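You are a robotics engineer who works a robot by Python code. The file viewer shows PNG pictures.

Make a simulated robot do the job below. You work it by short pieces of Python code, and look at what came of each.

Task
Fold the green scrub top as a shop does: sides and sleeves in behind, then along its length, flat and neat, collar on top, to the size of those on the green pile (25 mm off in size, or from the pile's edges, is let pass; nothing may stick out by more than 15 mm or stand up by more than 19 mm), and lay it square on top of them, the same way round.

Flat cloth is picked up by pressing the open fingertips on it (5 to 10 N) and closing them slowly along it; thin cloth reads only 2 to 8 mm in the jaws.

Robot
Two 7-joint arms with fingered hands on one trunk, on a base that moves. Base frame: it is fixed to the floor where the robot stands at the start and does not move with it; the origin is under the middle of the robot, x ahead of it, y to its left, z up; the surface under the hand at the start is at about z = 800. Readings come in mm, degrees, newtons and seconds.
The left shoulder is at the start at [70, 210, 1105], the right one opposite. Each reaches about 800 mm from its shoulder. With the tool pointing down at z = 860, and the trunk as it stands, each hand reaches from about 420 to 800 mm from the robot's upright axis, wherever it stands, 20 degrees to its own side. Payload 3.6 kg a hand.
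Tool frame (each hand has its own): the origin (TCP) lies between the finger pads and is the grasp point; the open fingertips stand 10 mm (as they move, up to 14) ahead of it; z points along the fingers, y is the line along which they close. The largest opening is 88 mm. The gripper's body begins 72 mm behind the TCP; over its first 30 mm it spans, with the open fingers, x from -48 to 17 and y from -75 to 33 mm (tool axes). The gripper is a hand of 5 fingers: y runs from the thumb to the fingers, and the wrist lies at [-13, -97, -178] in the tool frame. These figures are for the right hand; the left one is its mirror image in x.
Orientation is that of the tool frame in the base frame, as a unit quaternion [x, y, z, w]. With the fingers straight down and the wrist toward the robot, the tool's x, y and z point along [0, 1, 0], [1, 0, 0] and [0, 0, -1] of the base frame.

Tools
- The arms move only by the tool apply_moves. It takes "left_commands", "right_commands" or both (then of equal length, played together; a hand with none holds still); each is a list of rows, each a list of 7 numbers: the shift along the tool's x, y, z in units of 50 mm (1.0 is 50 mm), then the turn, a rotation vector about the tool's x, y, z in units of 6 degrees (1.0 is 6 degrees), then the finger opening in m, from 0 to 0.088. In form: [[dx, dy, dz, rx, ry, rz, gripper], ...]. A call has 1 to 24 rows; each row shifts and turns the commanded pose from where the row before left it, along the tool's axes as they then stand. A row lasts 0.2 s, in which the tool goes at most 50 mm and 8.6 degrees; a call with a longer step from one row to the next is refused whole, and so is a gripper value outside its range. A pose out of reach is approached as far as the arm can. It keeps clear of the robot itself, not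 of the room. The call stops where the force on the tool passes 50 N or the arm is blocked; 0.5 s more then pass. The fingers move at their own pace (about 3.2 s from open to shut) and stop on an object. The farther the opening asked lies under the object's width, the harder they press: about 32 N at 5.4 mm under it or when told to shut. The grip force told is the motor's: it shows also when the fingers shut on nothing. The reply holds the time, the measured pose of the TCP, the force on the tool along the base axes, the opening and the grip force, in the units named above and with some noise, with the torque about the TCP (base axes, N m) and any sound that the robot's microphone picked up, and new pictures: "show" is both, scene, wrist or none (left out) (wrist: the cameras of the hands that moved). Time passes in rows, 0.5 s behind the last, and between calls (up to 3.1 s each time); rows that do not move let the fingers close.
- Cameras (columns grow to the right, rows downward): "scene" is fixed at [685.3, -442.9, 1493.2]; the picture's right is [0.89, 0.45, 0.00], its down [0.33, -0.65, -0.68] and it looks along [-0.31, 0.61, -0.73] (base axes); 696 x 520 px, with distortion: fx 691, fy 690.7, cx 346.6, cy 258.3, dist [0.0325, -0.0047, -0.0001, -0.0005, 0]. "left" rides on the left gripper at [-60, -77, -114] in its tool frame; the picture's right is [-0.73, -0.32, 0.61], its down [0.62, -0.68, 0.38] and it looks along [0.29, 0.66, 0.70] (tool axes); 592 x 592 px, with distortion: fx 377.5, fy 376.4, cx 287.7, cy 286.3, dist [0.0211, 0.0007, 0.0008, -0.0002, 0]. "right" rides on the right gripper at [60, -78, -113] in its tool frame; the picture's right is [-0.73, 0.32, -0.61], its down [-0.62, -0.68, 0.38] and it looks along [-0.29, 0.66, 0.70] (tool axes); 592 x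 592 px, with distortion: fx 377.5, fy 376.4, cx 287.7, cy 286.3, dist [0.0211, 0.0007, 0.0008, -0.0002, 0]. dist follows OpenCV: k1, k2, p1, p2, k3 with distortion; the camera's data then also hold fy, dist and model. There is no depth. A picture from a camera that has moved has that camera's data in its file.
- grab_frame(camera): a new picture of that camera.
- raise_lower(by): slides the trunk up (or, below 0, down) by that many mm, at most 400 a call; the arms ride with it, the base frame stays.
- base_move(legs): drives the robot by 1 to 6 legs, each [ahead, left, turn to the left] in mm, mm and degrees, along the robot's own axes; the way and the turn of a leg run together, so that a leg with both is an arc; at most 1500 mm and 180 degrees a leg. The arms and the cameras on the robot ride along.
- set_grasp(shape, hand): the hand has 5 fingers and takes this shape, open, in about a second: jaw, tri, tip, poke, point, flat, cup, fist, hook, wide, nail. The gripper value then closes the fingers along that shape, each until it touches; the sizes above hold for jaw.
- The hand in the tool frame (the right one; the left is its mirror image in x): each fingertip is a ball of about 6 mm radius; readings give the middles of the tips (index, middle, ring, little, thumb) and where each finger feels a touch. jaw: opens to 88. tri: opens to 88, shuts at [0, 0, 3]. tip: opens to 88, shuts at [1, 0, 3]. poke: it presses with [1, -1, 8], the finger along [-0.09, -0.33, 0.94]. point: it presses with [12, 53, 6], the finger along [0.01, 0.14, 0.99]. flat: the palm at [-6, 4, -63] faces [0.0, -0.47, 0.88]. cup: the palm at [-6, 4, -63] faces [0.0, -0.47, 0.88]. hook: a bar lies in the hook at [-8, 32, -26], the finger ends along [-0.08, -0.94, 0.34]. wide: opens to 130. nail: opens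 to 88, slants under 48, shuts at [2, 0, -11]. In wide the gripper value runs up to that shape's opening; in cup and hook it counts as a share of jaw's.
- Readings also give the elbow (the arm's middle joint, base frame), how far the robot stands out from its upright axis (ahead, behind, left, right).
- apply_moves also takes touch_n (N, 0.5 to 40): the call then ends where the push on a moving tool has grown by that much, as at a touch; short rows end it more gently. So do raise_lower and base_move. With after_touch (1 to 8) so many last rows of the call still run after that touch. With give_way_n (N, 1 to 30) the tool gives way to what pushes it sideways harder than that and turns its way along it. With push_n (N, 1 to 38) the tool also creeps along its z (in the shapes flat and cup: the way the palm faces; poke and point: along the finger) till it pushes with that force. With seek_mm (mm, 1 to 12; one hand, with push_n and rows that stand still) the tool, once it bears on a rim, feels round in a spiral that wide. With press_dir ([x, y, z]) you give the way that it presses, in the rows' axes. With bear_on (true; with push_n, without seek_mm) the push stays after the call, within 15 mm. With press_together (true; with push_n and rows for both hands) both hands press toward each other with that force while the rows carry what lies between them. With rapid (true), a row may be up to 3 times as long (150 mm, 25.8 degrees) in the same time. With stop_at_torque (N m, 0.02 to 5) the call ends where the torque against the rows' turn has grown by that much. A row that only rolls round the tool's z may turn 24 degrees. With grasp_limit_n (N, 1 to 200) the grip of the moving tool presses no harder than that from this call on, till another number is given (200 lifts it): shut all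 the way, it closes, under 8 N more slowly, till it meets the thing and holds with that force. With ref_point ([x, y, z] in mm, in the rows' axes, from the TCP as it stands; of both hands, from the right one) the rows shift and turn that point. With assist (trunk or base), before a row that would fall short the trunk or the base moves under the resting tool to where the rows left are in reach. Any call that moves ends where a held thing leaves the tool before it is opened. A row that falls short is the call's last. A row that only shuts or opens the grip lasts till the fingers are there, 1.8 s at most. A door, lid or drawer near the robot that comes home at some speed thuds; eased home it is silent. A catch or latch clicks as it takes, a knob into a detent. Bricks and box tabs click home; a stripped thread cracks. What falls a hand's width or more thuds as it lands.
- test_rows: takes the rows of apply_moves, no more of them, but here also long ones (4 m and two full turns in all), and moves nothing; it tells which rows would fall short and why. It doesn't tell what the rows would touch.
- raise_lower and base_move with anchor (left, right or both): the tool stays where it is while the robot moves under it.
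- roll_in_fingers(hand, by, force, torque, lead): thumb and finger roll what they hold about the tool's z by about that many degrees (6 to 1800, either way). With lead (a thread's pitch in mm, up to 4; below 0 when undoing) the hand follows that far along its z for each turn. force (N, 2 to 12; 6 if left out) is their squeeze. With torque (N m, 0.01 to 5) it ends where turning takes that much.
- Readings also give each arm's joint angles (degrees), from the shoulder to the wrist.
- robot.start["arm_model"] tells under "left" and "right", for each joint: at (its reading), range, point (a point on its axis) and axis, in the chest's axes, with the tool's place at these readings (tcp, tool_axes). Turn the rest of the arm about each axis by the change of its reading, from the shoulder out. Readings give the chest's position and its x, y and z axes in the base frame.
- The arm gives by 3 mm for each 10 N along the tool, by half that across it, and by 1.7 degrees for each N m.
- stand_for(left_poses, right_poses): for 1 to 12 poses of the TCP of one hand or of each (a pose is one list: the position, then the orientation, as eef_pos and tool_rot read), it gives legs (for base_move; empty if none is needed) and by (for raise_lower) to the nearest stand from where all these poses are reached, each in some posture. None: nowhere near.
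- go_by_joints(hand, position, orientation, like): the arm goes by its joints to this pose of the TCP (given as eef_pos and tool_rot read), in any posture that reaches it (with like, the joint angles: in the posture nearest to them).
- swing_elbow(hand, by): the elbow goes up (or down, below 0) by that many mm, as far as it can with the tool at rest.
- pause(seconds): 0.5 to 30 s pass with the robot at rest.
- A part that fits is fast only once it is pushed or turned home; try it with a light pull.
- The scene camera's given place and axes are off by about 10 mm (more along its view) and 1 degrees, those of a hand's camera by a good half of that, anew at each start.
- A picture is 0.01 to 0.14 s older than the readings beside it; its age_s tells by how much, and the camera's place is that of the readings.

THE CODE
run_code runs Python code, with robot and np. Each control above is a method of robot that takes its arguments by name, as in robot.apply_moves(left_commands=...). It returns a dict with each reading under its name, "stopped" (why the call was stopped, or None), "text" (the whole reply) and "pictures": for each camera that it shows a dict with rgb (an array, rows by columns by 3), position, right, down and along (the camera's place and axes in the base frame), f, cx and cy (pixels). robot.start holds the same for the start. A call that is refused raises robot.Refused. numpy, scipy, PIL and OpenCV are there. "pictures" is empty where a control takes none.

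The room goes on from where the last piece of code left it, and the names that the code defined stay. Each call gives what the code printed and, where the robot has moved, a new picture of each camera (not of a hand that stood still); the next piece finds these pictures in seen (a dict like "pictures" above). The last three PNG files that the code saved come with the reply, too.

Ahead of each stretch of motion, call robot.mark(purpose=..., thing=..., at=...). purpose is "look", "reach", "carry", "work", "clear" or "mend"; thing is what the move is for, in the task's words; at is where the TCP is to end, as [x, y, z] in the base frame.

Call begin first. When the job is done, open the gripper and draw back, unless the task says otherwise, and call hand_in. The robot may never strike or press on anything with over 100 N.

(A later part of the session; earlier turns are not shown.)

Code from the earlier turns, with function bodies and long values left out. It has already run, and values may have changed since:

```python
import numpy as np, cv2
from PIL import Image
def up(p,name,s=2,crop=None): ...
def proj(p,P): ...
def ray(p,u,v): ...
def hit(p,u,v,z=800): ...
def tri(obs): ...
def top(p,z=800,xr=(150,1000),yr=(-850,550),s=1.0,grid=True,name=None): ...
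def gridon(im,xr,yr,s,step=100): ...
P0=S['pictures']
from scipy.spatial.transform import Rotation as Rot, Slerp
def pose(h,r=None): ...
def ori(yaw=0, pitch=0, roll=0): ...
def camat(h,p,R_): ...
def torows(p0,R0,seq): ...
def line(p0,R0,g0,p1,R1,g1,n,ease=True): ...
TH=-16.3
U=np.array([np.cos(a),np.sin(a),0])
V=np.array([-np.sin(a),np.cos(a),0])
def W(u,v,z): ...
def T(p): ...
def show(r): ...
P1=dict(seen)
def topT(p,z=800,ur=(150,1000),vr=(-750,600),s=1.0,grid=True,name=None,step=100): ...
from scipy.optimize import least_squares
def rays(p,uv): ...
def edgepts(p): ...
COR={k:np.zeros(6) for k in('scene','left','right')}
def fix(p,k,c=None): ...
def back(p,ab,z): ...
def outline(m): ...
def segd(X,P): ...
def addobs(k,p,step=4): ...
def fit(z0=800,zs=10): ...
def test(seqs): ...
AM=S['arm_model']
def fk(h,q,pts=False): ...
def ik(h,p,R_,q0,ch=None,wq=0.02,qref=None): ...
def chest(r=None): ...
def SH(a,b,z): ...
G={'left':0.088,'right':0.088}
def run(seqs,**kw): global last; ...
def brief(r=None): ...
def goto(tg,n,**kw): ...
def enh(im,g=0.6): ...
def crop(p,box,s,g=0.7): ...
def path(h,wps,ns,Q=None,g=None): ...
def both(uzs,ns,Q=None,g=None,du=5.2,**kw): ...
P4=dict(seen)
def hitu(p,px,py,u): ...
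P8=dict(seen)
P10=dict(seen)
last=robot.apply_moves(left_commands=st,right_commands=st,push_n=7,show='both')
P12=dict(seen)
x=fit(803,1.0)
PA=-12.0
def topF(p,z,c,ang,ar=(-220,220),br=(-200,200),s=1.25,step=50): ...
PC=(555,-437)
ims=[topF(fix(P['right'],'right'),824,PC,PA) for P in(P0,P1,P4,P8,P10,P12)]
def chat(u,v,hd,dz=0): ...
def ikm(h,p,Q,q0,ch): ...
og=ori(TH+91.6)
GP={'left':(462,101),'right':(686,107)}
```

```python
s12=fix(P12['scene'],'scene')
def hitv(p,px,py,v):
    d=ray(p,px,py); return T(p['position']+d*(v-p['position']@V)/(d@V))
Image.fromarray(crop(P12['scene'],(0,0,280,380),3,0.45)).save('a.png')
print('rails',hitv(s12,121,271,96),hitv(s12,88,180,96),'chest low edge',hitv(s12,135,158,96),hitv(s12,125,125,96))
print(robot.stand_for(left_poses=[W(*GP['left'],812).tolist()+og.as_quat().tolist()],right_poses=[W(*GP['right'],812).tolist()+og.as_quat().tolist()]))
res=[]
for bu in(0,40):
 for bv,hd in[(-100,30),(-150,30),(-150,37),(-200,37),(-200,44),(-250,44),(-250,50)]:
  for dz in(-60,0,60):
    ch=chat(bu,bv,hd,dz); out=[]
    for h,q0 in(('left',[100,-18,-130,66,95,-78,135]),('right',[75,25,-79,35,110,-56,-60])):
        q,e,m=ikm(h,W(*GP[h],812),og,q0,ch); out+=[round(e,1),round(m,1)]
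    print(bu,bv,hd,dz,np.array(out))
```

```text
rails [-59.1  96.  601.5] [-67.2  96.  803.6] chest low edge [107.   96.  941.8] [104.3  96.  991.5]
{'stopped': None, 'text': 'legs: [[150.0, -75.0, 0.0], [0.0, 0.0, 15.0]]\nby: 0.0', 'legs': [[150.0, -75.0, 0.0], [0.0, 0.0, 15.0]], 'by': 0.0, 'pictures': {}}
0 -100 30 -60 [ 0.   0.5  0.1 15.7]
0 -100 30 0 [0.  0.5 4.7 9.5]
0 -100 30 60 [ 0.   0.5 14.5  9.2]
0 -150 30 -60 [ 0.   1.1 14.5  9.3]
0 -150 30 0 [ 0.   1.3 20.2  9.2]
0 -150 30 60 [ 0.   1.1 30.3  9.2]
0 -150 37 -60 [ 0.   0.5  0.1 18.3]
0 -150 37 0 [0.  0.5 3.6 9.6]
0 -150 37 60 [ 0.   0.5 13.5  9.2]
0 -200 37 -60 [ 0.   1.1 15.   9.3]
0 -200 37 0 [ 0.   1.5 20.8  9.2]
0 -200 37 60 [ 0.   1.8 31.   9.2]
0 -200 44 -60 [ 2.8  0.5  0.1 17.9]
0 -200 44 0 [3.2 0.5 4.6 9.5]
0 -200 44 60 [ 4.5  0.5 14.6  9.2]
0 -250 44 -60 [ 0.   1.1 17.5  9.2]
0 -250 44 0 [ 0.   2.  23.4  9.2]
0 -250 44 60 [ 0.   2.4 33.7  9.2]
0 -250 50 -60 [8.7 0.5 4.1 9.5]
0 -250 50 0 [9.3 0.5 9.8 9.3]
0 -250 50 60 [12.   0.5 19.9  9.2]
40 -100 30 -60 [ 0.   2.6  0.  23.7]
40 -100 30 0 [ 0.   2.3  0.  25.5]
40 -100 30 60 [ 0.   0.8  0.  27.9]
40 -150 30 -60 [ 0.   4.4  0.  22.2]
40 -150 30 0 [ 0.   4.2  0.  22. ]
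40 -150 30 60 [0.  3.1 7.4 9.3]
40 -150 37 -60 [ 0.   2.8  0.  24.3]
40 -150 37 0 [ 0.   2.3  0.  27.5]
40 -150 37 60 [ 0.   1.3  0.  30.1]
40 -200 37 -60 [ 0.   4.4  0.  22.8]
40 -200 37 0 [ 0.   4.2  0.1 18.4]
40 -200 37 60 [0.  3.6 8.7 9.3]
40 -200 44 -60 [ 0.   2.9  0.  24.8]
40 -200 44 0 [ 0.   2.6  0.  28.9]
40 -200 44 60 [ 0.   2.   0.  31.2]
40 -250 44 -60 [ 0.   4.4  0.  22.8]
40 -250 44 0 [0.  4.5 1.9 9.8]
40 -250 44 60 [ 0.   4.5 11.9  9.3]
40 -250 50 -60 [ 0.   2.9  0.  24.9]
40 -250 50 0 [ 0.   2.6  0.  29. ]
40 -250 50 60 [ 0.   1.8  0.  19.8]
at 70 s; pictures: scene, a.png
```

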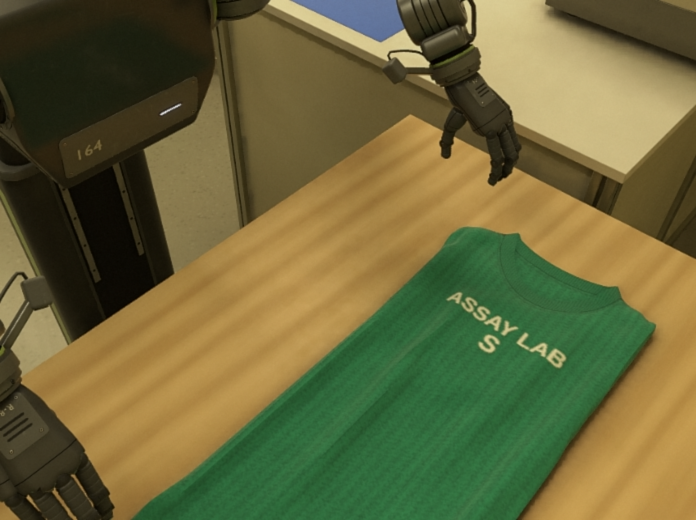

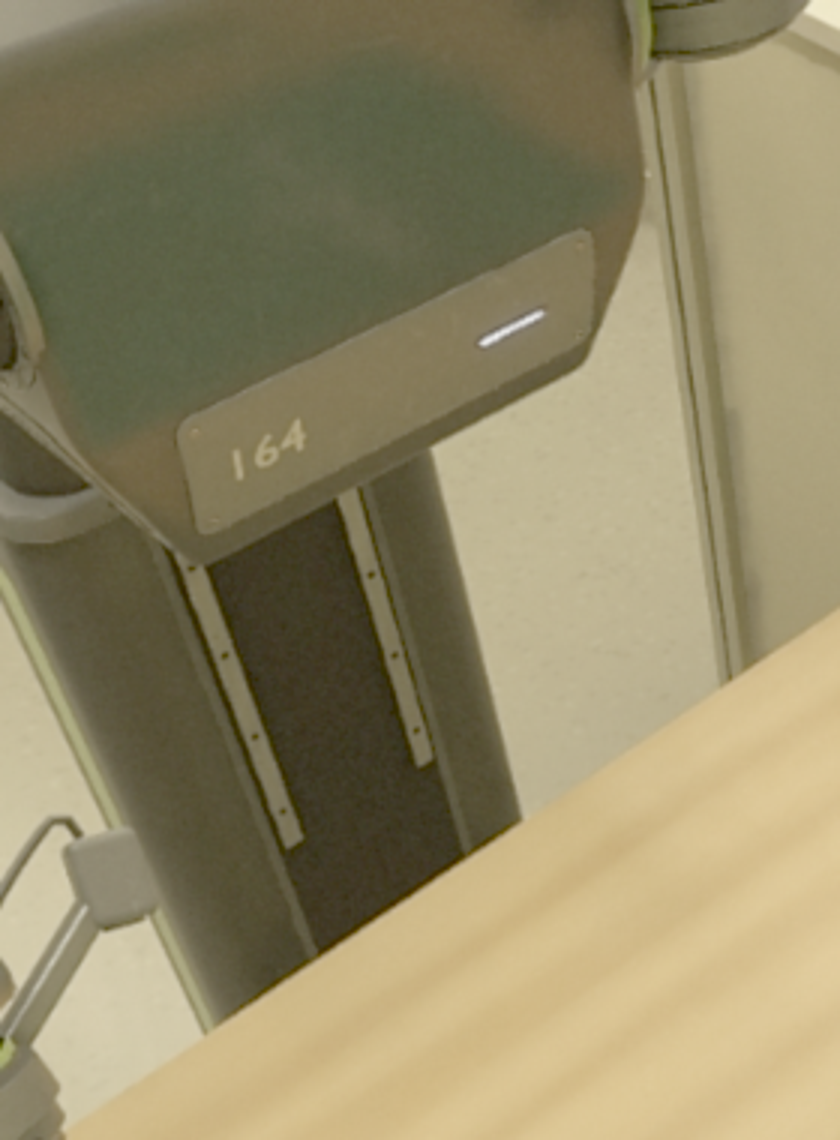

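```python
for bu in(70,100):
 for bv,hd in[(-150,20),(-150,30),(-200,30),(-200,37),(-250,37),(-250,44),(-300,44)]:
    ch=chat(bu,bv,hd,0); out=[]
    for h,q0 in(('left',[100,-18,-130,66,95,-78,135]),('right',[75,25,-79,35,110,-56,-60])):
        q=q0
        for z in(812,930,1030):
            q,e,m=ikm(h,W(*GP[h],z),og,q,ch); out+=[round(e,1),round(m,1)]
    print(bu,bv,hd,np.array(out))
def PF(a,b,z):
    an=np.radians(PA); return W(PC[0]+a*np.cos(an)-b*np.sin(an),PC[1]+a*np.sin(an)+b*np.cos(an),z)
for back_ in(430,480):
  B2=T(PF(-181-back_,-3,0)); print('B2',B2)
  for dz in(150,220):
    ch=chat(B2[0],B2[1],PA,dz)
    for h,sg in(('left',1),('right',-1)):
        q=[110,40,-108,62,92,-60,24]
        for a,z,pt in((200,1215,0),(200,1215,15),(50,1050,20),(-100,900,30),(-165,850,30),(-165,850,0)):
            q,e,m=ikm(h,PF(a,-3+112*sg,z),ori(TH+PA,pt),q,ch)
            if h=='left': print('  ',dz,h,a,z,pt,q,round(e,1),round(m,1))
```

```text
70 -150 20 [ 0.   5.2  0.   6.2  0.   3.2  5.9  9.4  0.1 16.6  4.2  6.7]
70 -150 30 [ 0.   6.2  0.   6.3  0.   2.8  0.  28.4  0.  23.   0.  18.9]
70 -200 30 [ 0.   7.6  0.   7.6  0.   4.4  0.3 13.5  0.  21.1  0.1 11.8]
70 -200 37 [ 0.   5.9  0.   6.4  0.   3.5  0.  29.8  0.  23.4  0.  19.1]
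70 -250 37 [ 0.   7.6  0.   7.4  0.   4.4  3.5  9.5  0.  20.8  1.8  9. ]
70 -250 44 [ 0.   6.1  0.   6.2  0.   3.5  0.  30.5  0.  23.5  0.  18.8]
70 -300 44 [ 0.   7.8  0.   7.   0.   4.   8.7  9.3  1.1 10.5  6.7  9.4]
100 -150 20 [ 0.   3.8  0.   5.5  0.   3.9  0.  25.6  0.  22.6  0.  17.6]
100 -150 30 [ 0.   8.   0.   8.8  0.   4.4  0.  31.8  0.  24.1  0.  21.1]
100 -200 30 [ 0.   7.5  0.   8.8  0.   6.   0.  30.3  0.  23.7  0.  19.5]
100 -200 37 [ 0.   7.5  0.   8.6  0.   5.9  0.  33.1  0.  24.4  0.  21.1]
100 -250 37 [ 0.   9.   0.   9.5  0.   7.   0.  31.   0.  23.9  0.  19.1]
100 -250 44 [ 0.   7.6  0.   8.4  0.   6.3  0.  34.   0.  24.6  0.  20.9]
100 -300 44 [ 0.   9.2  0.   9.1  0.   6.7  0.  28.4  0.  23.8  0.  17.8]
B2 [ -43.3 -312.9    0. ]
   150 left 200 1215 0 [ 101.7   -2.1 -101.8   11.2   93.3  -52.7   16.6] 44.6 9.2
   150 left 200 1215 15 [ 100.4   -2.6 -101.8   11.2   88.6  -44.8   19.4] 13.3 9.2
   150 left 50 1050 20 [  89.8   33.2 -102.7   92.5   30.5  -57.6   84.2] 0.0 23.4
   150 left -100 900 30 [ 34.   40.1 -74.2 113.1 -23.7 -68.7  86. ] 0.0 12.3
   150 left -165 850 30 [  5.6  34.7 -55.3 114.3 -40.6 -60.2  78.5] 0.0 20.8
   150 left -165 850 0 [ 34.   39.7 -69.8 114.6  10.3 -76.2  71.9] 0.0 4.8
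   220 left 200 1215 0 [ 95.4  -2.2 -99.1  11.2  88.8 -48.9  17.6] 38.1 9.2
   220 left 200 1215 15 [ 93.9  -2.6 -99.7  11.3  83.5 -40.4  21.4] 7.7 9.3
   220 left 50 1050 20 [ 77.4  31.8 -97.7  87.7  20.  -55.5  85.1] 0.0 25.5
   220 left -100 900 30 [ 32.   36.4 -79.4 100.4 -32.  -62.9  96.2] 0.0 18.1
   220 left -165 850 30 [ 12.4  34.  -67.9  99.3 -47.8 -58.6  96.1] 0.0 22.4
   220 left -165 850 0 [ 28.9  36.  -71.4 102.8   3.4 -66.2  73.7] 0.0 14.8
B2 [ -92.2 -302.5    0. ]
   150 left 200 1215 0 [  99.5   -1.6 -100.4   11.1   89.4  -43.7   18.4] 79.5 9.1
   150 left 200 1215 15 [  98.    -2.  -100.7   11.2   83.9  -35.4   22.2] 50.2 9.2
   150 left 50 1050 20 [ 86.6  27.3 -98.1  77.   33.9 -51.3  75.2] 0.0 29.7
   150 left -100 900 30 [ 45.5  37.9 -81.7 103.7 -17.9 -64.7  91.1] 0.0 16.3
   150 left -165 850 30 [ 19.5  35.5 -63.7 106.9 -33.8 -60.7  83.8] 0.0 20.3
   150 left -165 850 0 [ 52.6  38.6 -86.4 104.8  19.4 -68.2  79.6] 0.0 12.8
   220 left 200 1215 0 [ 93.3  -1.6 -95.8  11.2  82.7 -40.4  19.6] 74.3 9.2
   220 left 200 1215 15 [ 91.6  -2.  -96.5  11.2  76.4 -31.6  24.8] 46.3 9.2
   220 left 50 1050 20 [ 74.6  25.3 -91.3  71.8  23.2 -48.4  75.3] 0.0 32.6
   220 left -100 900 30 [ 42.1  33.3 -85.9  91.  -26.5 -59.  100.7] 0.0 22.0
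   220 left -165 850 30 [ 25.3  32.9 -77.   91.9 -40.7 -58.4 101.1] 0.0 22.6
   220 left -165 850 0 [ 43.   34.  -83.   93.1  11.5 -60.4  78.4] 0.0 20.6
at 70 s; pictures: none, as the robot has not moved
```

```python
def leg_to(u,v,hd):
    bx,by,bh=last['robot x, y, heading']; tgt=W(u,v,0); th=np.radians(TH+hd-bh)
    d=Rot.from_euler('z',-(np.radians(bh)+th/2)).apply(tgt-np.array([bx,by,0]))
    k=1 if abs(th)<1e-3 else (th/2)/np.sin(th/2)
    return [float(d[0]*k),float(d[1]*k),float(np.degrees(th))]
lg=leg_to(85,-195,35); print(lg)
robot.mark(purpose='reach',thing='middle of the green scrub top',at=W(612,-190,936).tolist())
last=robot.base_move(legs=[lg]); brief(); print(last['robot x, y, heading'],T(np.r_[last['robot x, y, heading'][:2],0]))
G.update(left=0.064,right=0.064)
sq={h:line(*pose(h),0.064,W(*GP[h],870),og,0.064,12)+line(W(*GP[h],870),og,.064,W(*GP[h],813),og,.064,3)+line(W(*GP[h],813),og,.064,W(*GP[h],1020),og,.064,8) for h in GP}
test(sq)
```

```text
[-6.843813426259655, -306.3398859745772, 35.2]
left [245.5 306.5 932.6] F [0.5, -0.5, 0.1] w 63.6 gf 0.2 q [100.1, 87.6, -99.1, 137.1, 61.0, -68.5, 57.2]
right [ 613.5 -167.1  936. ] F [-0.1, -0.7, 0.2] w 65.6 gf 0.1 q [103.3, 84.6, -102.4, 134.0, 62.2, -65.6, 54.0]
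t 72.7 chest [30.9, -202.5, 1106.9] stopped None
   left_fingertips: [[-4.6, 38.2, 3.7], [9.6, 37.6, 2.7], [22.9, 38.3, -0.3], [36.1, 38.6, -11.7], [0.1, -38.5, 3.2]]
   right_fingertips: [[5.4, 37.4, 4.3], [-8.6, 37.7, 3.1], [-23.9, 37.2, 0.5], [-35.8, 37.5, -10.8], [-0.4, -38.9, 3.6]]
[29.9, -200.5, 19.9] [  85. -184.    0.]
every row is in reach
left fingertips at the last pose, as now bent (base frame): [[487.0, 1.0, 1018.0], [474.0, 5.0, 1018.0], [460.0, 8.0, 1020.0], [448.0, 13.0, 1032.0], [463.0, -72.0, 1017.0]]
right fingertips at the last pose, as now bent (base frame): [[694.0, -53.0, 1016.0], [707.0, -57.0, 1017.0], [721.0, -60.0, 1020.0], [734.0, -64.0, 1031.0], [679.0, -129.0, 1017.0]]
at 73 s; pictures: scene, right, left
```

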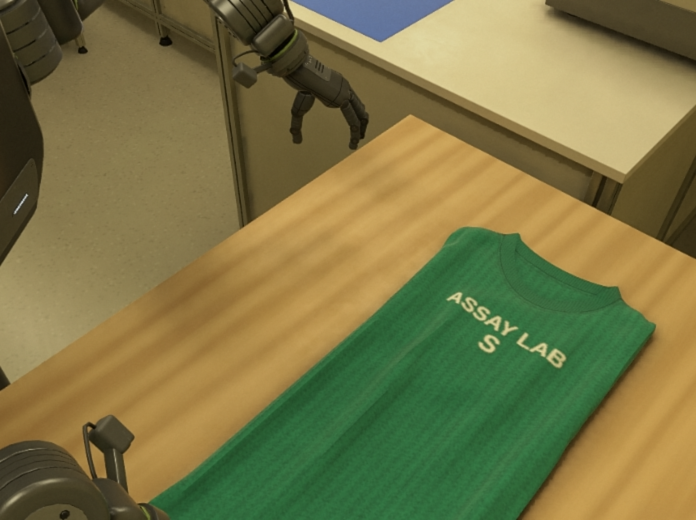

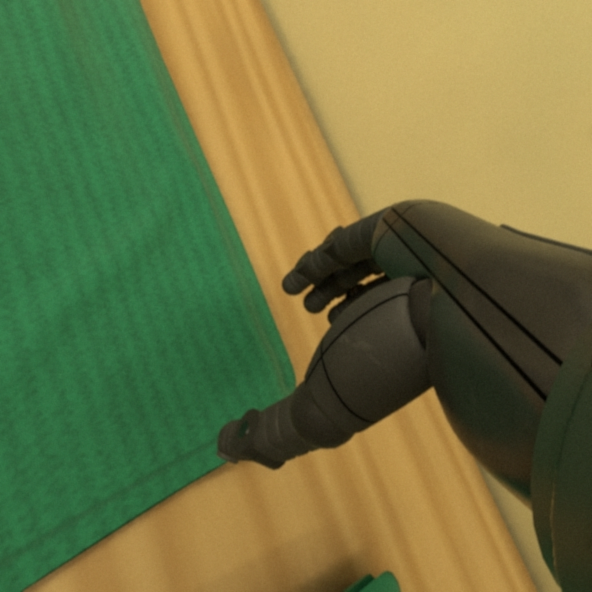

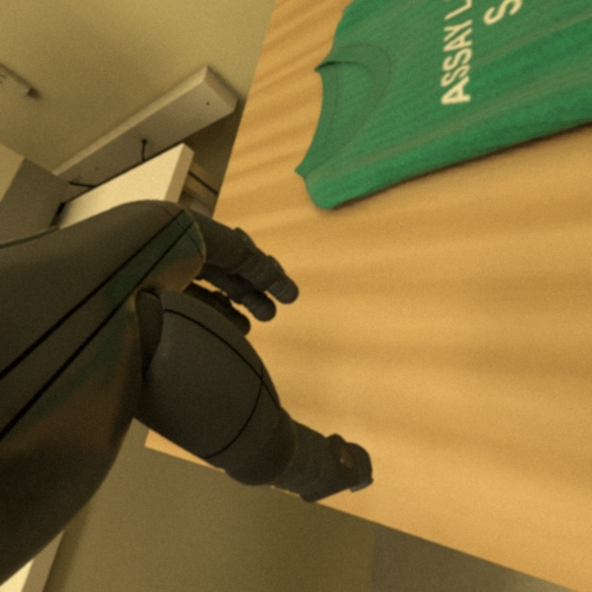

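```python
P13=dict(seen)
robot.mark(purpose='reach',thing='middle of the green scrub top',at=W(*GP['right'],865).tolist())
goto({h:(W(*GP[h],865),og,0.064) for h in GP},13,show='both'); brief()
P14=last['pictures']
Image.fromarray(np.vstack([np.hstack([topT(fix(P[k],k),810,(380,780),(-260,500),1.1,step=50) for k in('left','right')]) for P in(P13,P14)])).save('d.png')
```

```text
left [463.   99.9 865.9] F [0.3, 0.1, -0.3] w 63.6 gf 0.1 q [115.4, -3.9, -128.3, 98.2, 92.3, -80.7, 149.2]
right [687.2 106.2 864.4] F [0.0, -0.2, -0.3] w 65.6 gf 0.1 q [85.0, 29.2, -93.2, 61.4, 106.9, -49.2, -30.7]
t 76.6 chest [33.7, -204.2, 1106.6] stopped None
   left_fingertips: [[-4.6, 38.2, 3.7], [9.6, 37.6, 2.7], [22.9, 38.3, -0.3], [36.1, 38.6, -11.7], [0.1, -38.5, 3.2]]
   right_fingertips: [[5.4, 37.4, 4.3], [-8.6, 37.7, 3.1], [-23.9, 37.2, 0.5], [-35.8, 37.5, -10.8], [-0.4, -38.9, 3.6]]
   left joints allow a turn about the tool's z of: [110.0, -40.0]
   right joints allow a turn about the tool's z of: [130.0, -30.0]
at 77 s; pictures: scene, right, left, d.png
```

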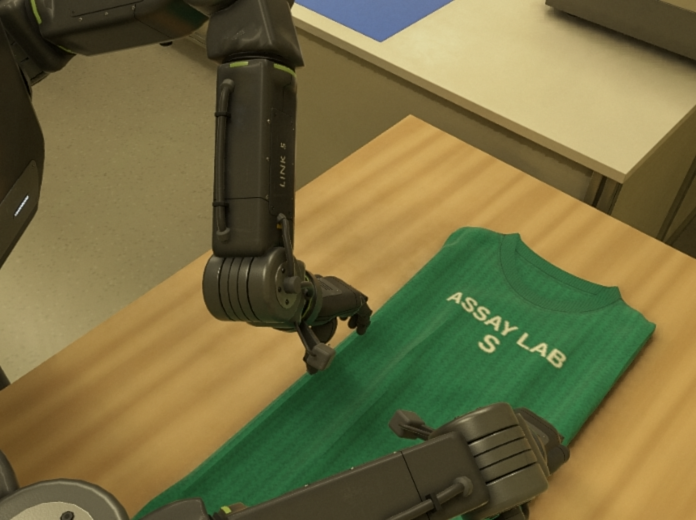

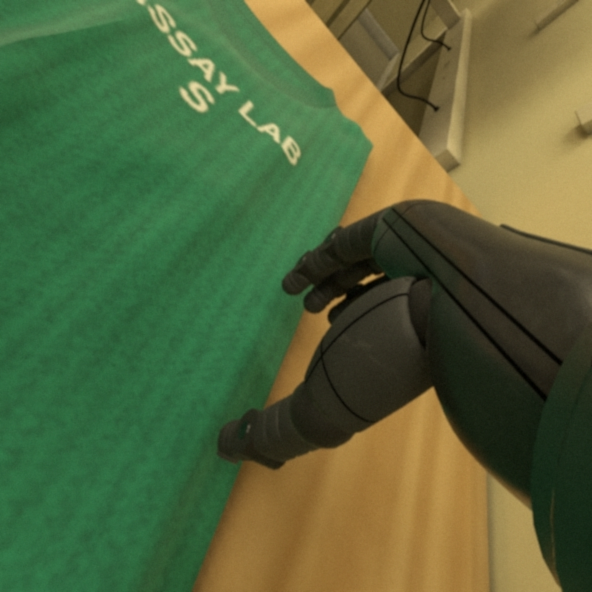

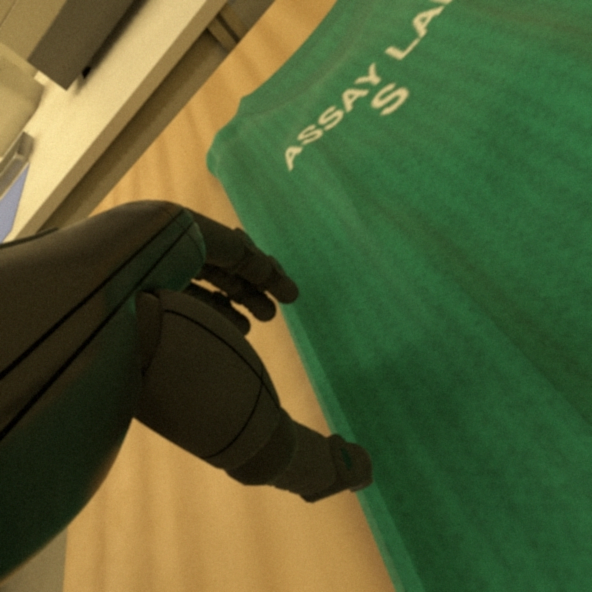

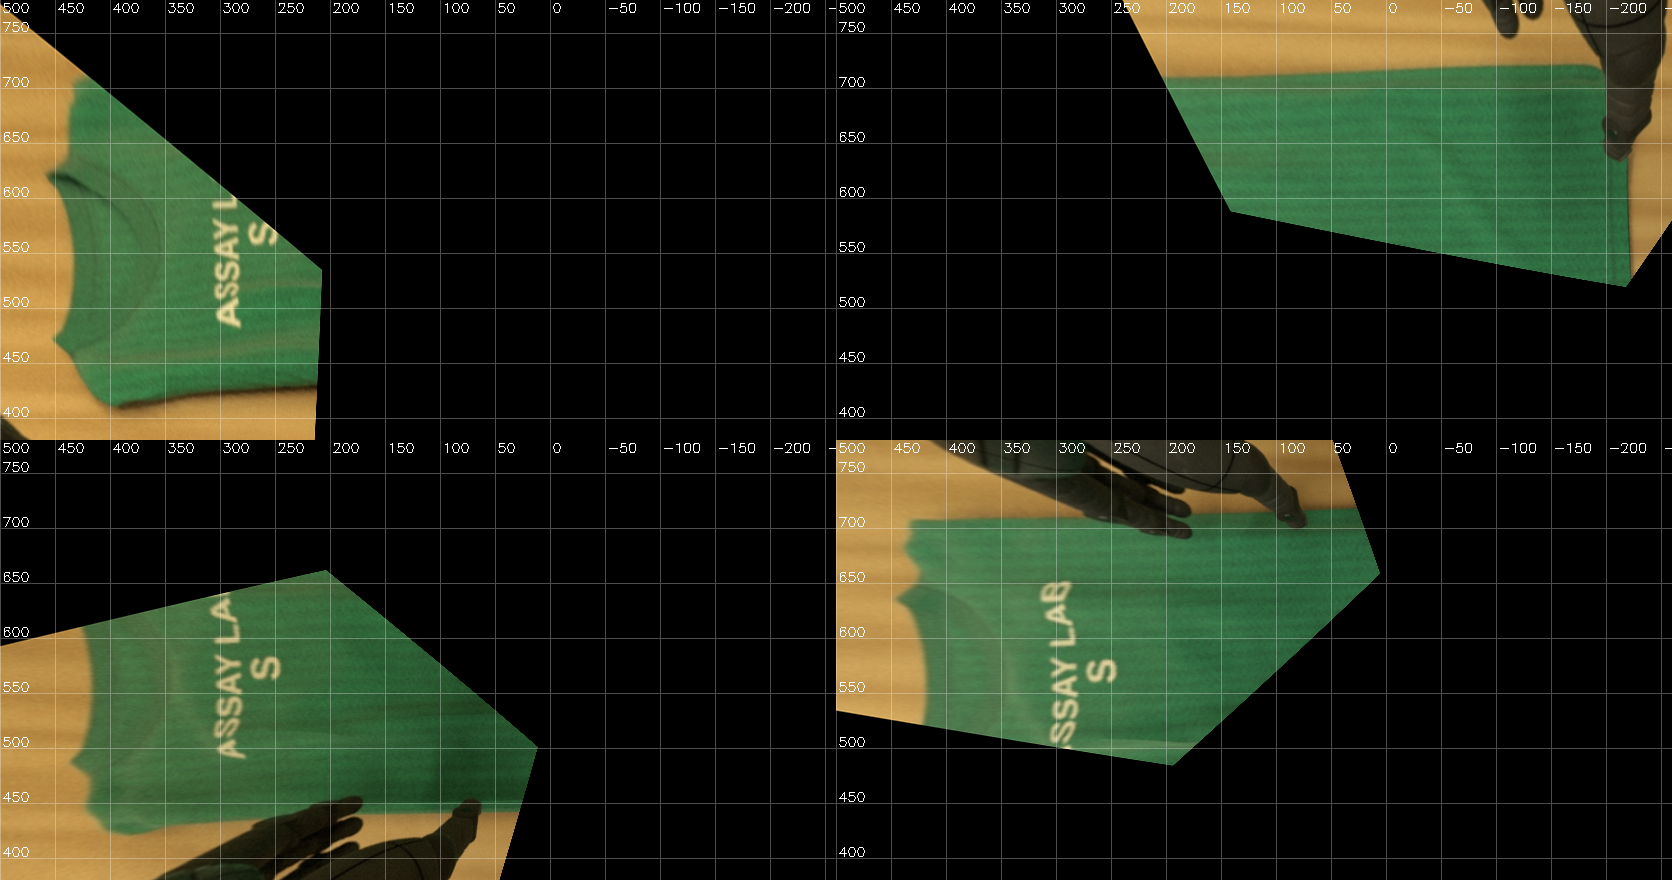

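```python
robot.mark(purpose='reach',thing='middle of the green scrub top',at=W(*GP['right'],814).tolist())
goto({h:(W(*GP[h],823),og,0.064) for h in GP},4)
st=[[0,0,0,0,0,0,0.064]]*8
last=robot.apply_moves(left_commands=st,right_commands=st,push_n=8); brief()
robot.mark(purpose='work',thing='middle of the green scrub top',at=W(*GP['right'],814).tolist())
rows=[[0,0,0,0,0,0,0.060]]*2+[[0,0,0,0,0,0,max(0,0.060-0.005*(i+1))] for i in range(12)]+[[0,0,0,0,0,0,0]]*2
last=robot.apply_moves(left_commands=rows,right_commands=rows,push_n=8); G.update(left=0,right=0); brief()
```

```text
left [462.1 101.4 813. ] F [0.0, 0.1, 7.3] w 63.6 gf 0.0 q [106.9, -5.2, -130.5, 94.7, 86.2, -80.3, 152.3]
right [686.1 107.2 814.5] F [-0.8, 1.1, 6.0] w 64.0 gf 0.1 q [79.4, 26.9, -92.7, 57.1, 106.1, -45.9, -34.5]
t 80.2 chest [32.0, -204.6, 1106.9] stopped None
   left_mean force: [0.46, -0.13, 3.23]
   left_fingertips: [[-4.6, 38.2, 3.7], [9.6, 37.6, 2.7], [22.9, 38.3, -0.3], [36.1, 38.6, -11.7], [0.1, -38.5, 3.2]]
   right_mean force: [-0.43, 0.36, 3.31]
   right_fingertips: [[5.3, 38.2, 4.2], [-8.6, 37.7, 3.1], [-23.9, 37.2, 0.5], [-35.8, 37.5, -10.8], [-0.4, -38.9, 3.6]]
   left joints allow a turn about the tool's z of: [120.0, -40.0]
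   right joints allow a turn about the tool's z of: [130.0, -20.0]
left [462.1 101.4 813.1] F [1.3, 0.2, 9.4] w 6.8 gf 32.2 q [106.9, -5.0, -130.4, 94.8, 85.9, -80.2, 152.4]
right [686.4 107.3 813.8] F [1.1, 0.6, 9.1] w 8.0 gf 31.9 q [79.0, 26.9, -92.2, 56.9, 106.1, -45.7, -35.0]
t 87.4 chest [31.7, -204.9, 1106.9] stopped None
   left_mean force: [0.3, 0.61, 7.83]
   left_fingertips: [[-4.5, 11.6, 2.9], [10.7, 11.4, 3.6], [23.8, 7.6, 0.6], [36.2, 6.1, -10.2], [-1.4, -4.3, 0.5]]
   right_mean force: [0.08, 0.65, 7.68]
   right_fingertips: [[4.7, 13.3, 2.6], [-9.0, 10.7, 3.1], [-24.3, 7.0, 0.2], [-35.9, 6.9, -10.7], [3.2, -2.9, 0.6]]
   left joints allow a turn about the tool's z of: [120.0, -40.0]
   right joints allow a turn about the tool's z of: [130.0, -20.0]
at 87 s; pictures: scene, right, left
```

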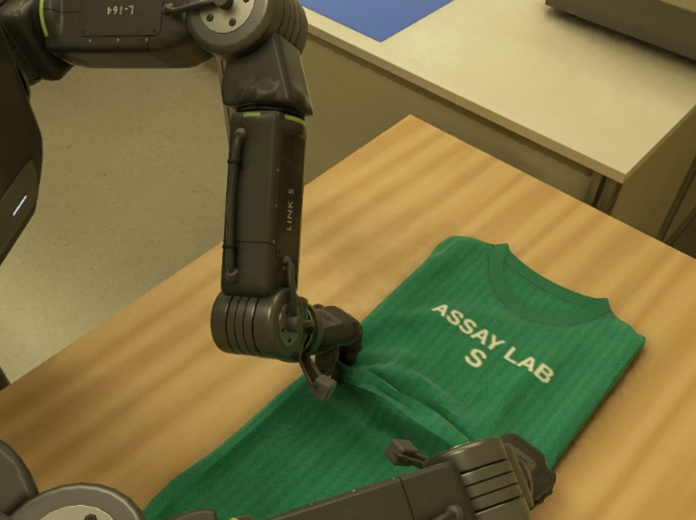

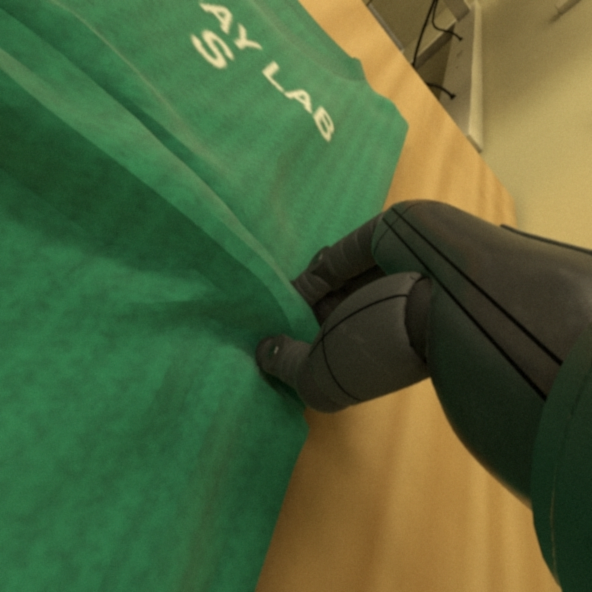

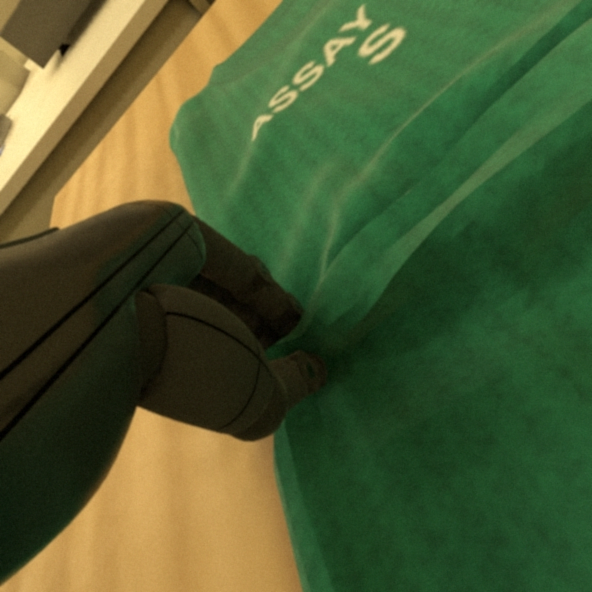

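```python
GP={'left':(459.5,101),'right':(688.5,107.4)}
robot.mark(purpose='work',thing='green scrub top',at=W(*GP['right'],930).tolist())
run({h:path(h,[W(*GP[h],830),W(*GP[h],935)],[2,6],og) for h in GP}); brief()
```

```text
left [459.7 101.5 931.3] F [0.1, 0.1, -0.5] w 4.8 gf 32.0 q [126.2, -2.8, -127.2, 100.1, 101.3, -80.8, 143.8]
right [689.1 107.9 930.7] F [-1.0, 0.6, -0.7] w 7.2 gf 32.4 q [90.8, 28.8, -90.7, 60.9, 107.2, -57.1, -28.3]
t 89.6 chest [33.7, -204.3, 1106.8] stopped None
   left_fingertips: [[-3.4, 11.6, 3.7], [11.0, 10.0, 3.6], [24.4, 6.4, 0.9], [36.3, 5.5, -9.8], [-1.4, -4.3, 0.5]]
   right_fingertips: [[4.1, 13.1, 3.9], [-8.3, 10.0, 3.5], [-22.8, 5.9, 1.2], [-35.9, 5.6, -10.1], [1.5, -2.8, -0.4]]
   left joints allow a turn about the tool's z of: [100.0, -30.0]
   right joints allow a turn about the tool's z of: [120.0, -30.0]
at 90 s; pictures: scene, right, left
```

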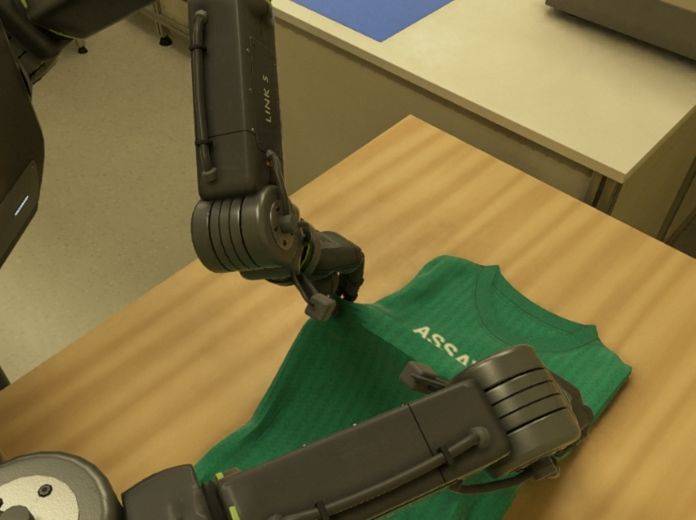

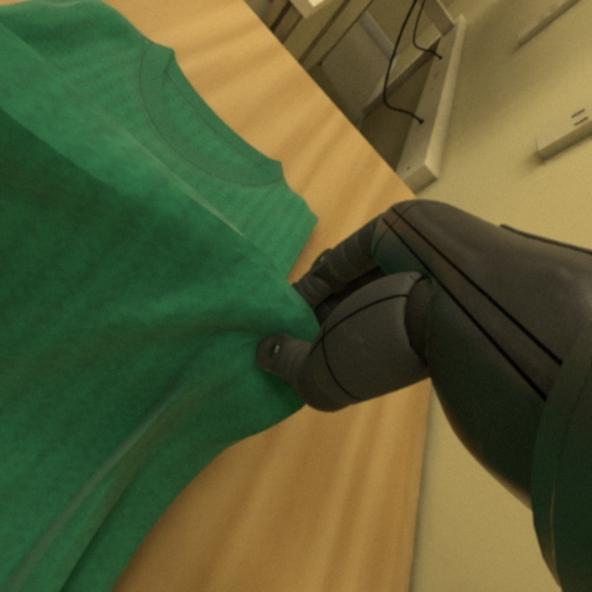

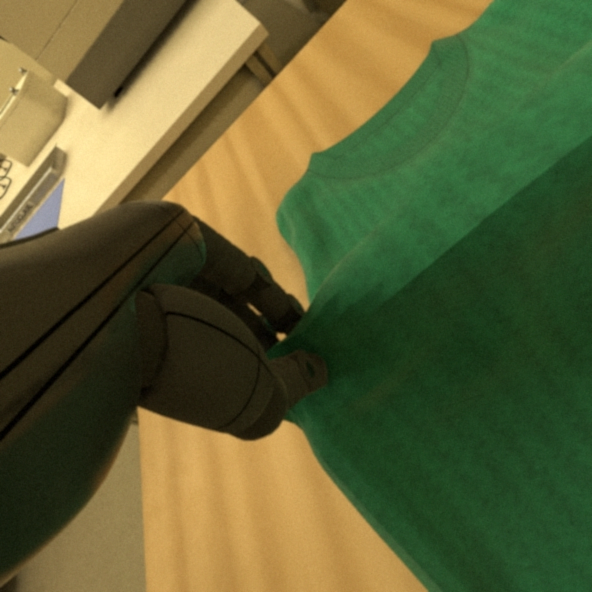

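```python
robot.mark(purpose='work',thing='green scrub top',at=W(*GP['right'],1181).tolist())
last=robot.raise_lower(by=250); brief()
```

```text
left [ 460.5  101.6 1180.6] F [0.6, -0.1, -1.2] w 4.8 gf 31.9 q [125.9, -2.7, -127.0, 100.2, 101.0, -81.0, 144.0]
right [ 690.2  108.2 1179.7] F [-0.6, 0.3, -0.9] w 7.2 gf 32.3 q [91.2, 28.8, -91.5, 61.0, 107.8, -56.6, -28.4]
t 93.7 chest [35.0, -204.1, 1357.2] stopped None
   left_fingertips: [[-3.4, 11.6, 3.7], [11.0, 10.0, 3.6], [24.4, 6.4, 0.9], [36.3, 5.5, -9.8], [-1.4, -4.3, 0.5]]
   right_fingertips: [[4.1, 13.1, 3.9], [-8.3, 10.0, 3.5], [-22.8, 5.9, 1.2], [-35.9, 5.6, -10.1], [1.5, -2.8, -0.4]]
at 94 s; pictures: scene, right, left
```

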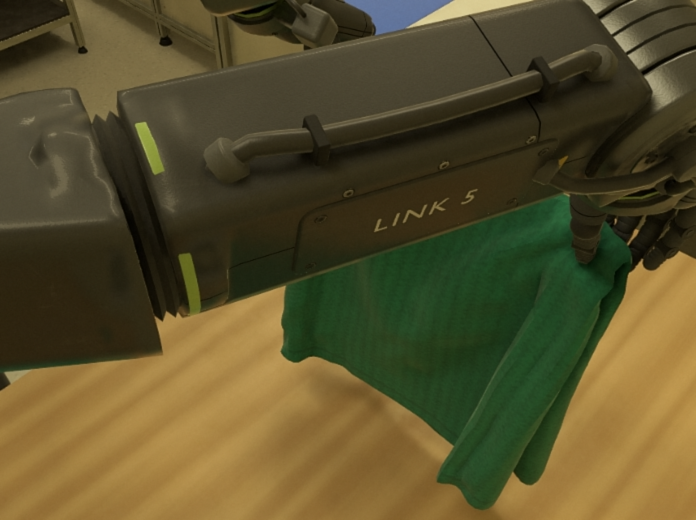

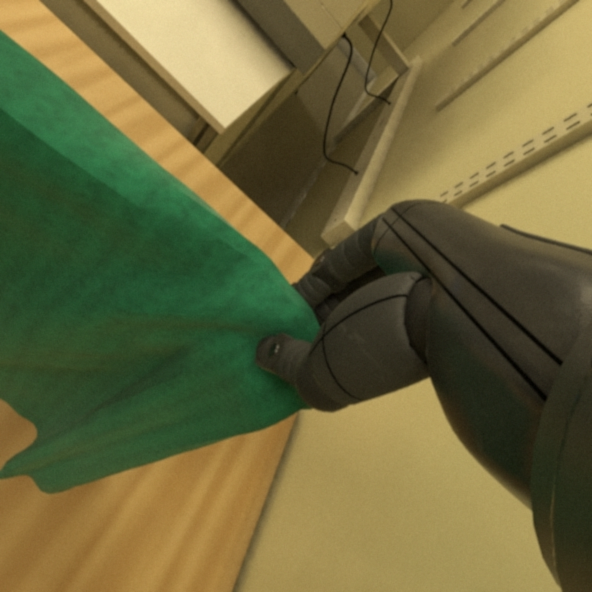

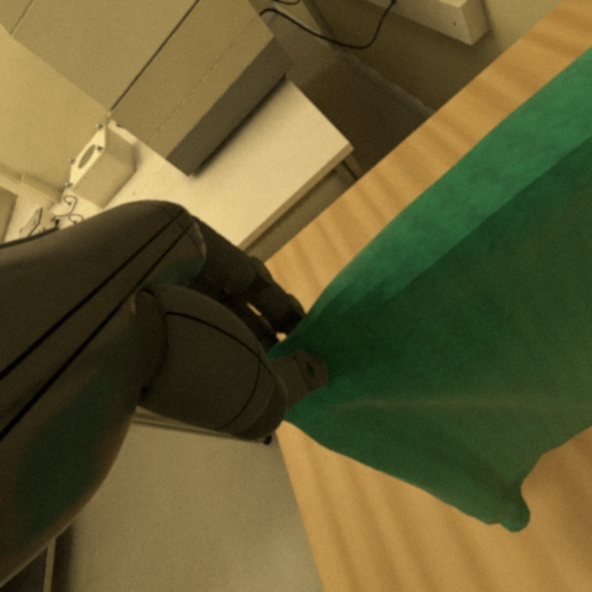

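```python
P15=dict(seen)
Image.fromarray(crop(P15['scene'],(250,170,696,520),3,0.55)).save('a.png')
Image.fromarray(np.hstack([crop(P15['left'],(260,250,592,560),2,0.55),crop(P15['right'],(0,250,332,560),2,0.55)])).save('b.png')
s,l,r=[fix(P15[k],k) for k in('scene','left','right')]
for ob in([(s,438,481),(r,0,473)],[(s,487,509),(r,48,492)],[(s,453,444),(r,36,432)],[(s,294,361),(l,517,530)],[(s,313,355),(l,522,487)]):
    X,e=tri(ob); print(T(X),np.round(e,1))
```

```text
[649.4  44.7 883.6] [0.1 0.1]
[693.8  52.3 880.8] [5.5 5.5]
[645.4  74.1 909.5] [3.5 3.5]
[448.4  41.4 884.9] [5.5 5.5]
[467.3  60.5 893.6] [0.7 0.7]
at 94 s; pictures: a.png, b.png
```

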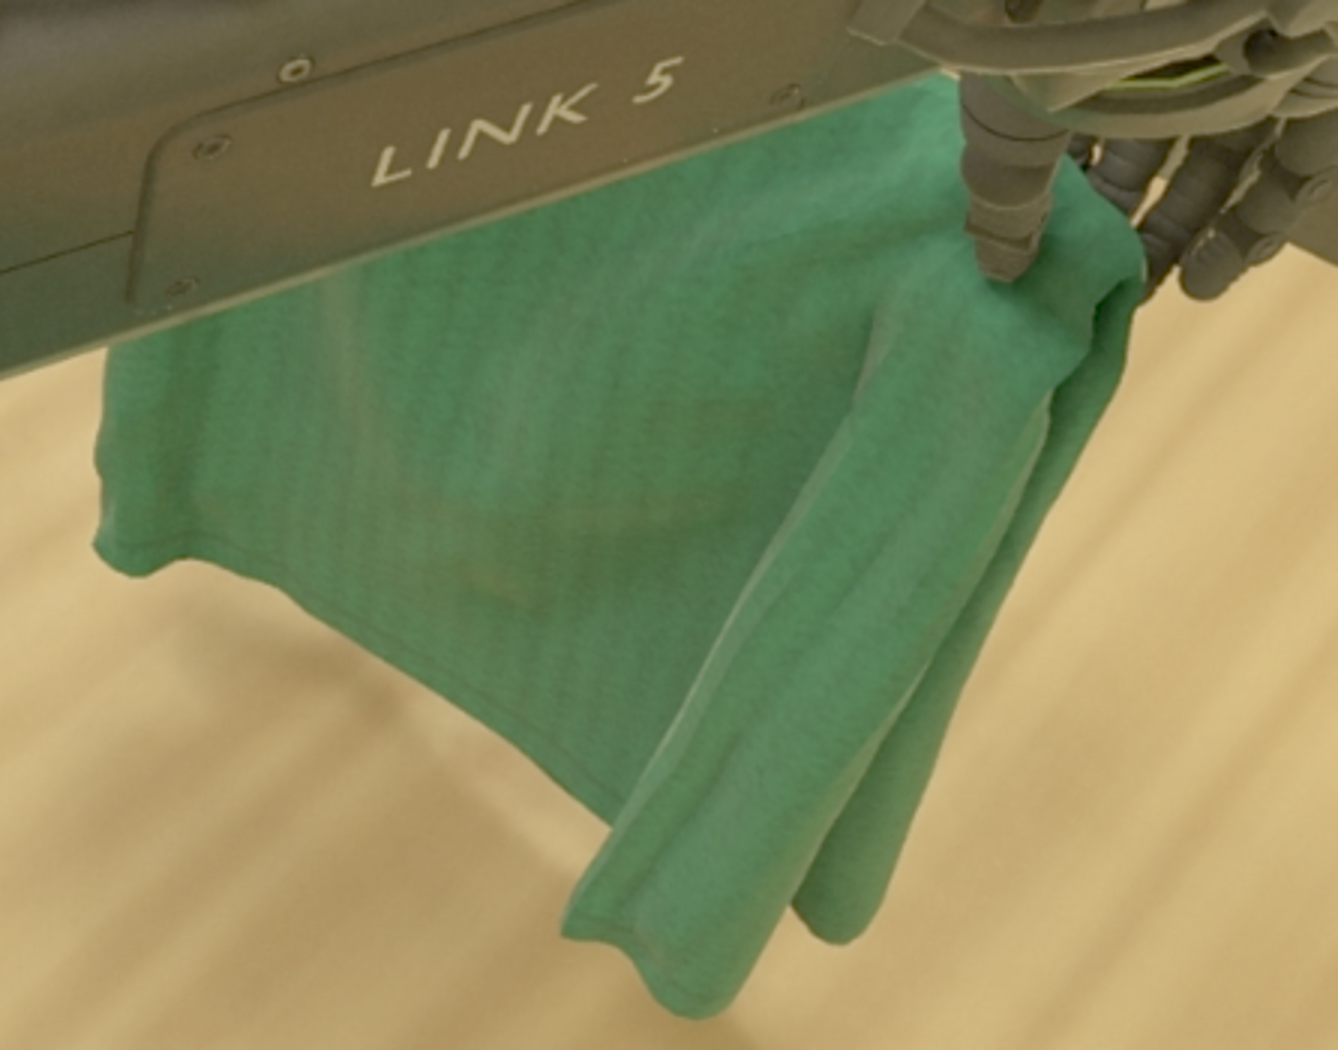

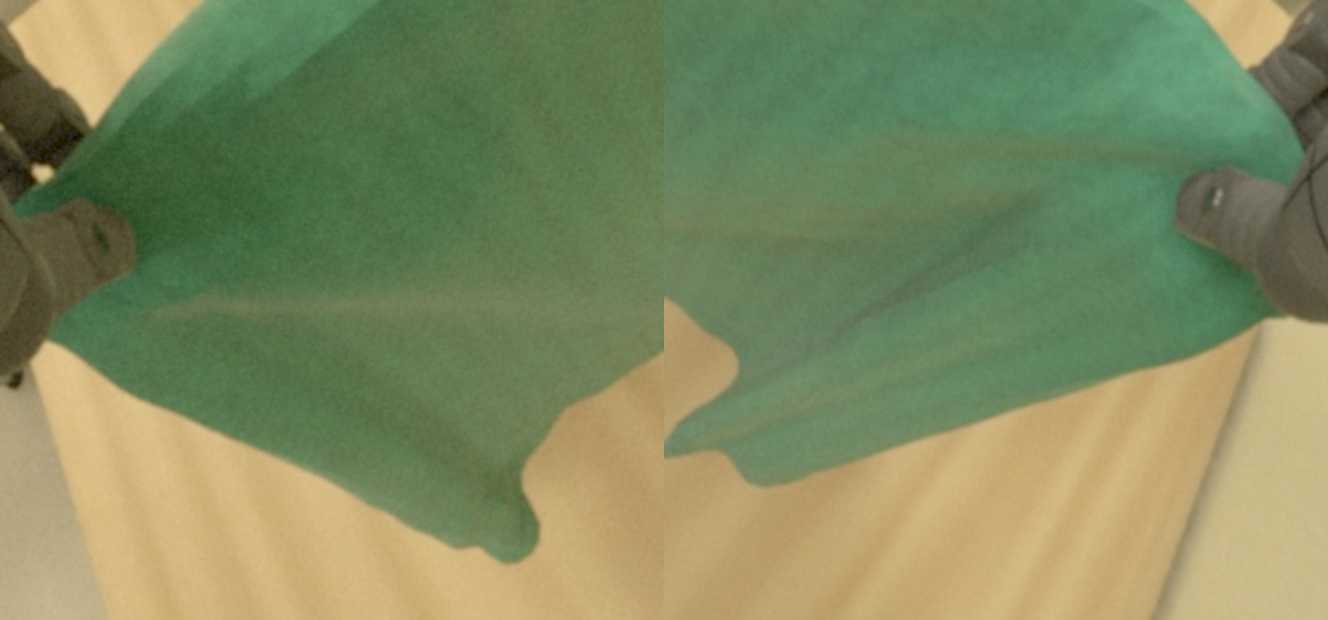

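```python
def pair(c,yaw,sep,pitch=0,roll=0):
    a=np.radians(yaw); n=-U*np.sin(a)+V*np.cos(a)
    return {'left':(np.array(c)+n*sep/2,ori(TH+yaw,pitch,-roll)),'right':(np.array(c)-n*sep/2,ori(TH+yaw,pitch,roll))}
def pairseq(states,ns,g=0,ease=False):
    out={'left':[],'right':[]}
    gs=g if isinstance(g,list) else [g]*len(states)
    for k,(s0,s1,n) in enumerate(zip(states[:-1],states[1:],ns)):
        for i in range(1,n+1):
            t=i/n
            if ease: t=3*t*t-2*t**3
            s=[np.array(a,float)*(1-t)+np.array(b,float)*t for a,b in zip(s0,s1)]
            P=pair(s[0],*map(float,s[1:]))
            for h in out: out[h].append((*P[h],gs[k]*(1-t)+gs[k+1]*t))
    return out
c0=(pose('left')[0]+pose('right')[0])/2
sq=pairseq([(c0,91.6,229.6,0,0),(W(572,150,1215),36.2,236,0,0)],[16],ease=True)
test(sq)
robot.mark(purpose='carry',thing='green scrub top',at=sq['right'][-1][0].tolist())
run(sq); brief()
```

```text
every row is in reach
left fingertips at the last pose, as now bent (base frame): [[562.0, 94.0, 1211.0], [556.0, 108.0, 1212.0], [548.0, 119.0, 1214.0], [543.0, 130.0, 1225.0], [547.0, 92.0, 1215.0]]
right fingertips at the last pose, as now bent (base frame): [[640.0, -119.0, 1212.0], [642.0, -131.0, 1213.0], [643.0, -147.0, 1215.0], [647.0, -159.0, 1226.0], [626.0, -126.0, 1216.0]]
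left [ 501.8  245.1 1215. ] F [0.5, -0.9, -0.9] w 4.0 gf 32.3 q [120.4, 29.1, -124.2, 99.5, 75.7, -54.3, 77.2]
right [ 640.    55.2 1215.8] F [-0.2, 1.1, -1.0] w 6.8 gf 32.6 q [107.7, 38.2, -106.5, 100.5, 68.4, -65.9, 69.2]
t 99.5 chest [34.3, -203.2, 1357.6] stopped None
   left_fingertips: [[-5.7, 11.9, 4.0], [8.1, 10.0, 3.3], [23.8, 2.8, -0.1], [35.2, 3.6, -9.8], [-5.5, -1.7, 0.3]]
   right_fingertips: [[4.1, 13.1, 3.9], [-8.9, 11.1, 3.9], [-22.4, 7.1, 1.4], [-35.9, 5.6, -10.1], [1.1, -2.6, 0.2]]
   left joints allow a turn about the tool's z of: [110.0, -70.0]
   right joints allow a turn about the tool's z of: [70.0, -100.0]
at 100 s; pictures: scene, right, left
```

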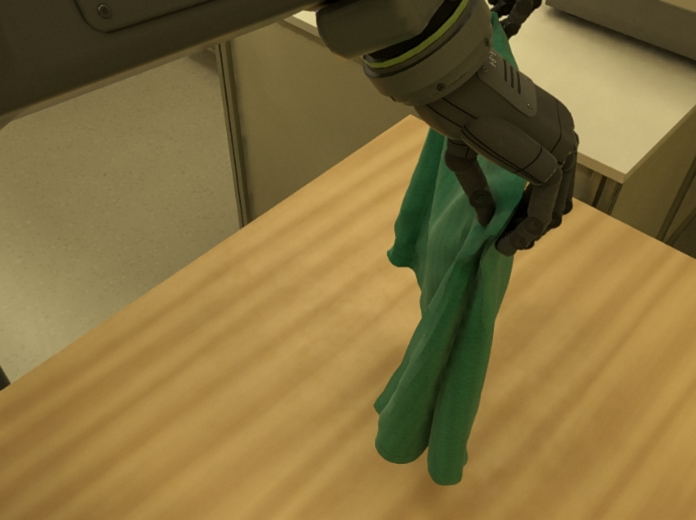

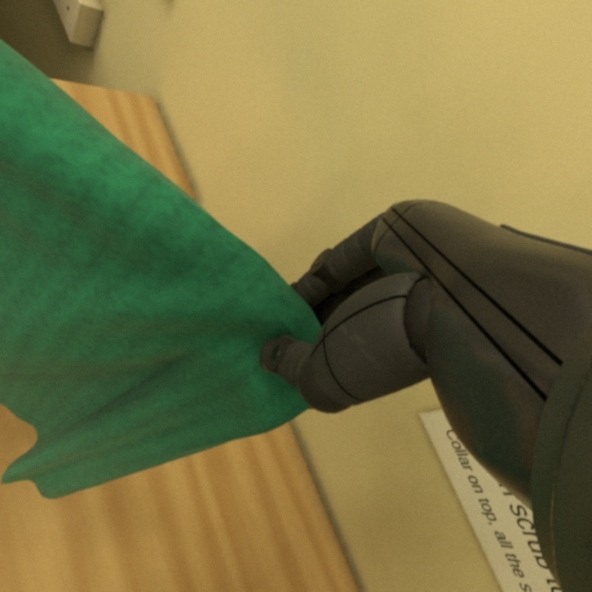

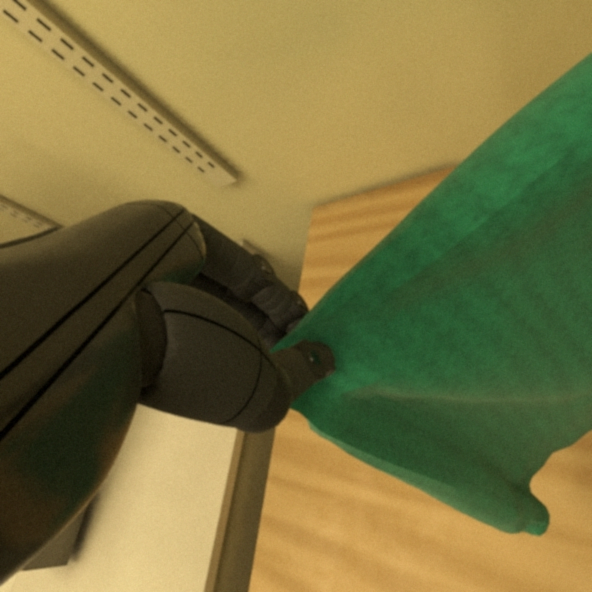

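```python
B2=T(PF(-181-350,-3,0)); print('B2',B2)
ch=chat(B2[0],B2[1],PA,252); bad=0
for h,sg in(('left',1),('right',-1)):
    q=last[h+'_joint angles']
    for a,z,pt in((70,1215,0),(250,1200,15),(100,1050,20),(-50,900,30),(-168,850,30),(-200,850,30),(-200,900,15),(-150,850,0)):
        q,e,m=ikm(h,PF(a,-3+118*sg,z),ori(TH+PA,pt),q,ch); bad=max(bad,e)
        if h=='left': print(h,a,z,pt,q,round(e,1),round(m,1))
print(bad,leg_to(B2[0],B2[1],PA))
```

```text
B2 [  35.  -329.5    0. ]
left 70 1215 0 [ 117.6   30.3 -122.2   95.5   76.1  -54.6   72. ] 0.0 24.8
left 250 1200 15 [  98.5   10.  -118.5   41.7   79.   -36.3   48.9] 0.0 28.5
left 100 1050 20 [  81.7   32.8 -110.5   93.1   15.5  -55.6   98.7] 0.0 25.4
left -50 900 30 [ 32.3  37.2 -87.4  98.8 -36.8 -65.3 104.8] 0.0 15.7
left -168 850 30 [ -0.8  34.9 -66.5 100.4 -61.8 -59.9 102.8] 0.0 21.1
left -200 850 30 [-10.5  33.6 -59.7 102.6 -68.4 -57.1 101.6] 0.0 23.9
left -200 900 15 [-16.1  32.5 -45.6 121.4 -37.4 -59.2  67.7] 0.0 21.8
left -150 850 0 [ -6.2  23.1 -37.6 107.1 -12.5 -60.9  48.3] 0.0 20.1
0.012527204520725511 [-81.76739060435533, -135.74025199077434, -48.2]
at 100 s; pictures: none, as the robot has not moved
```

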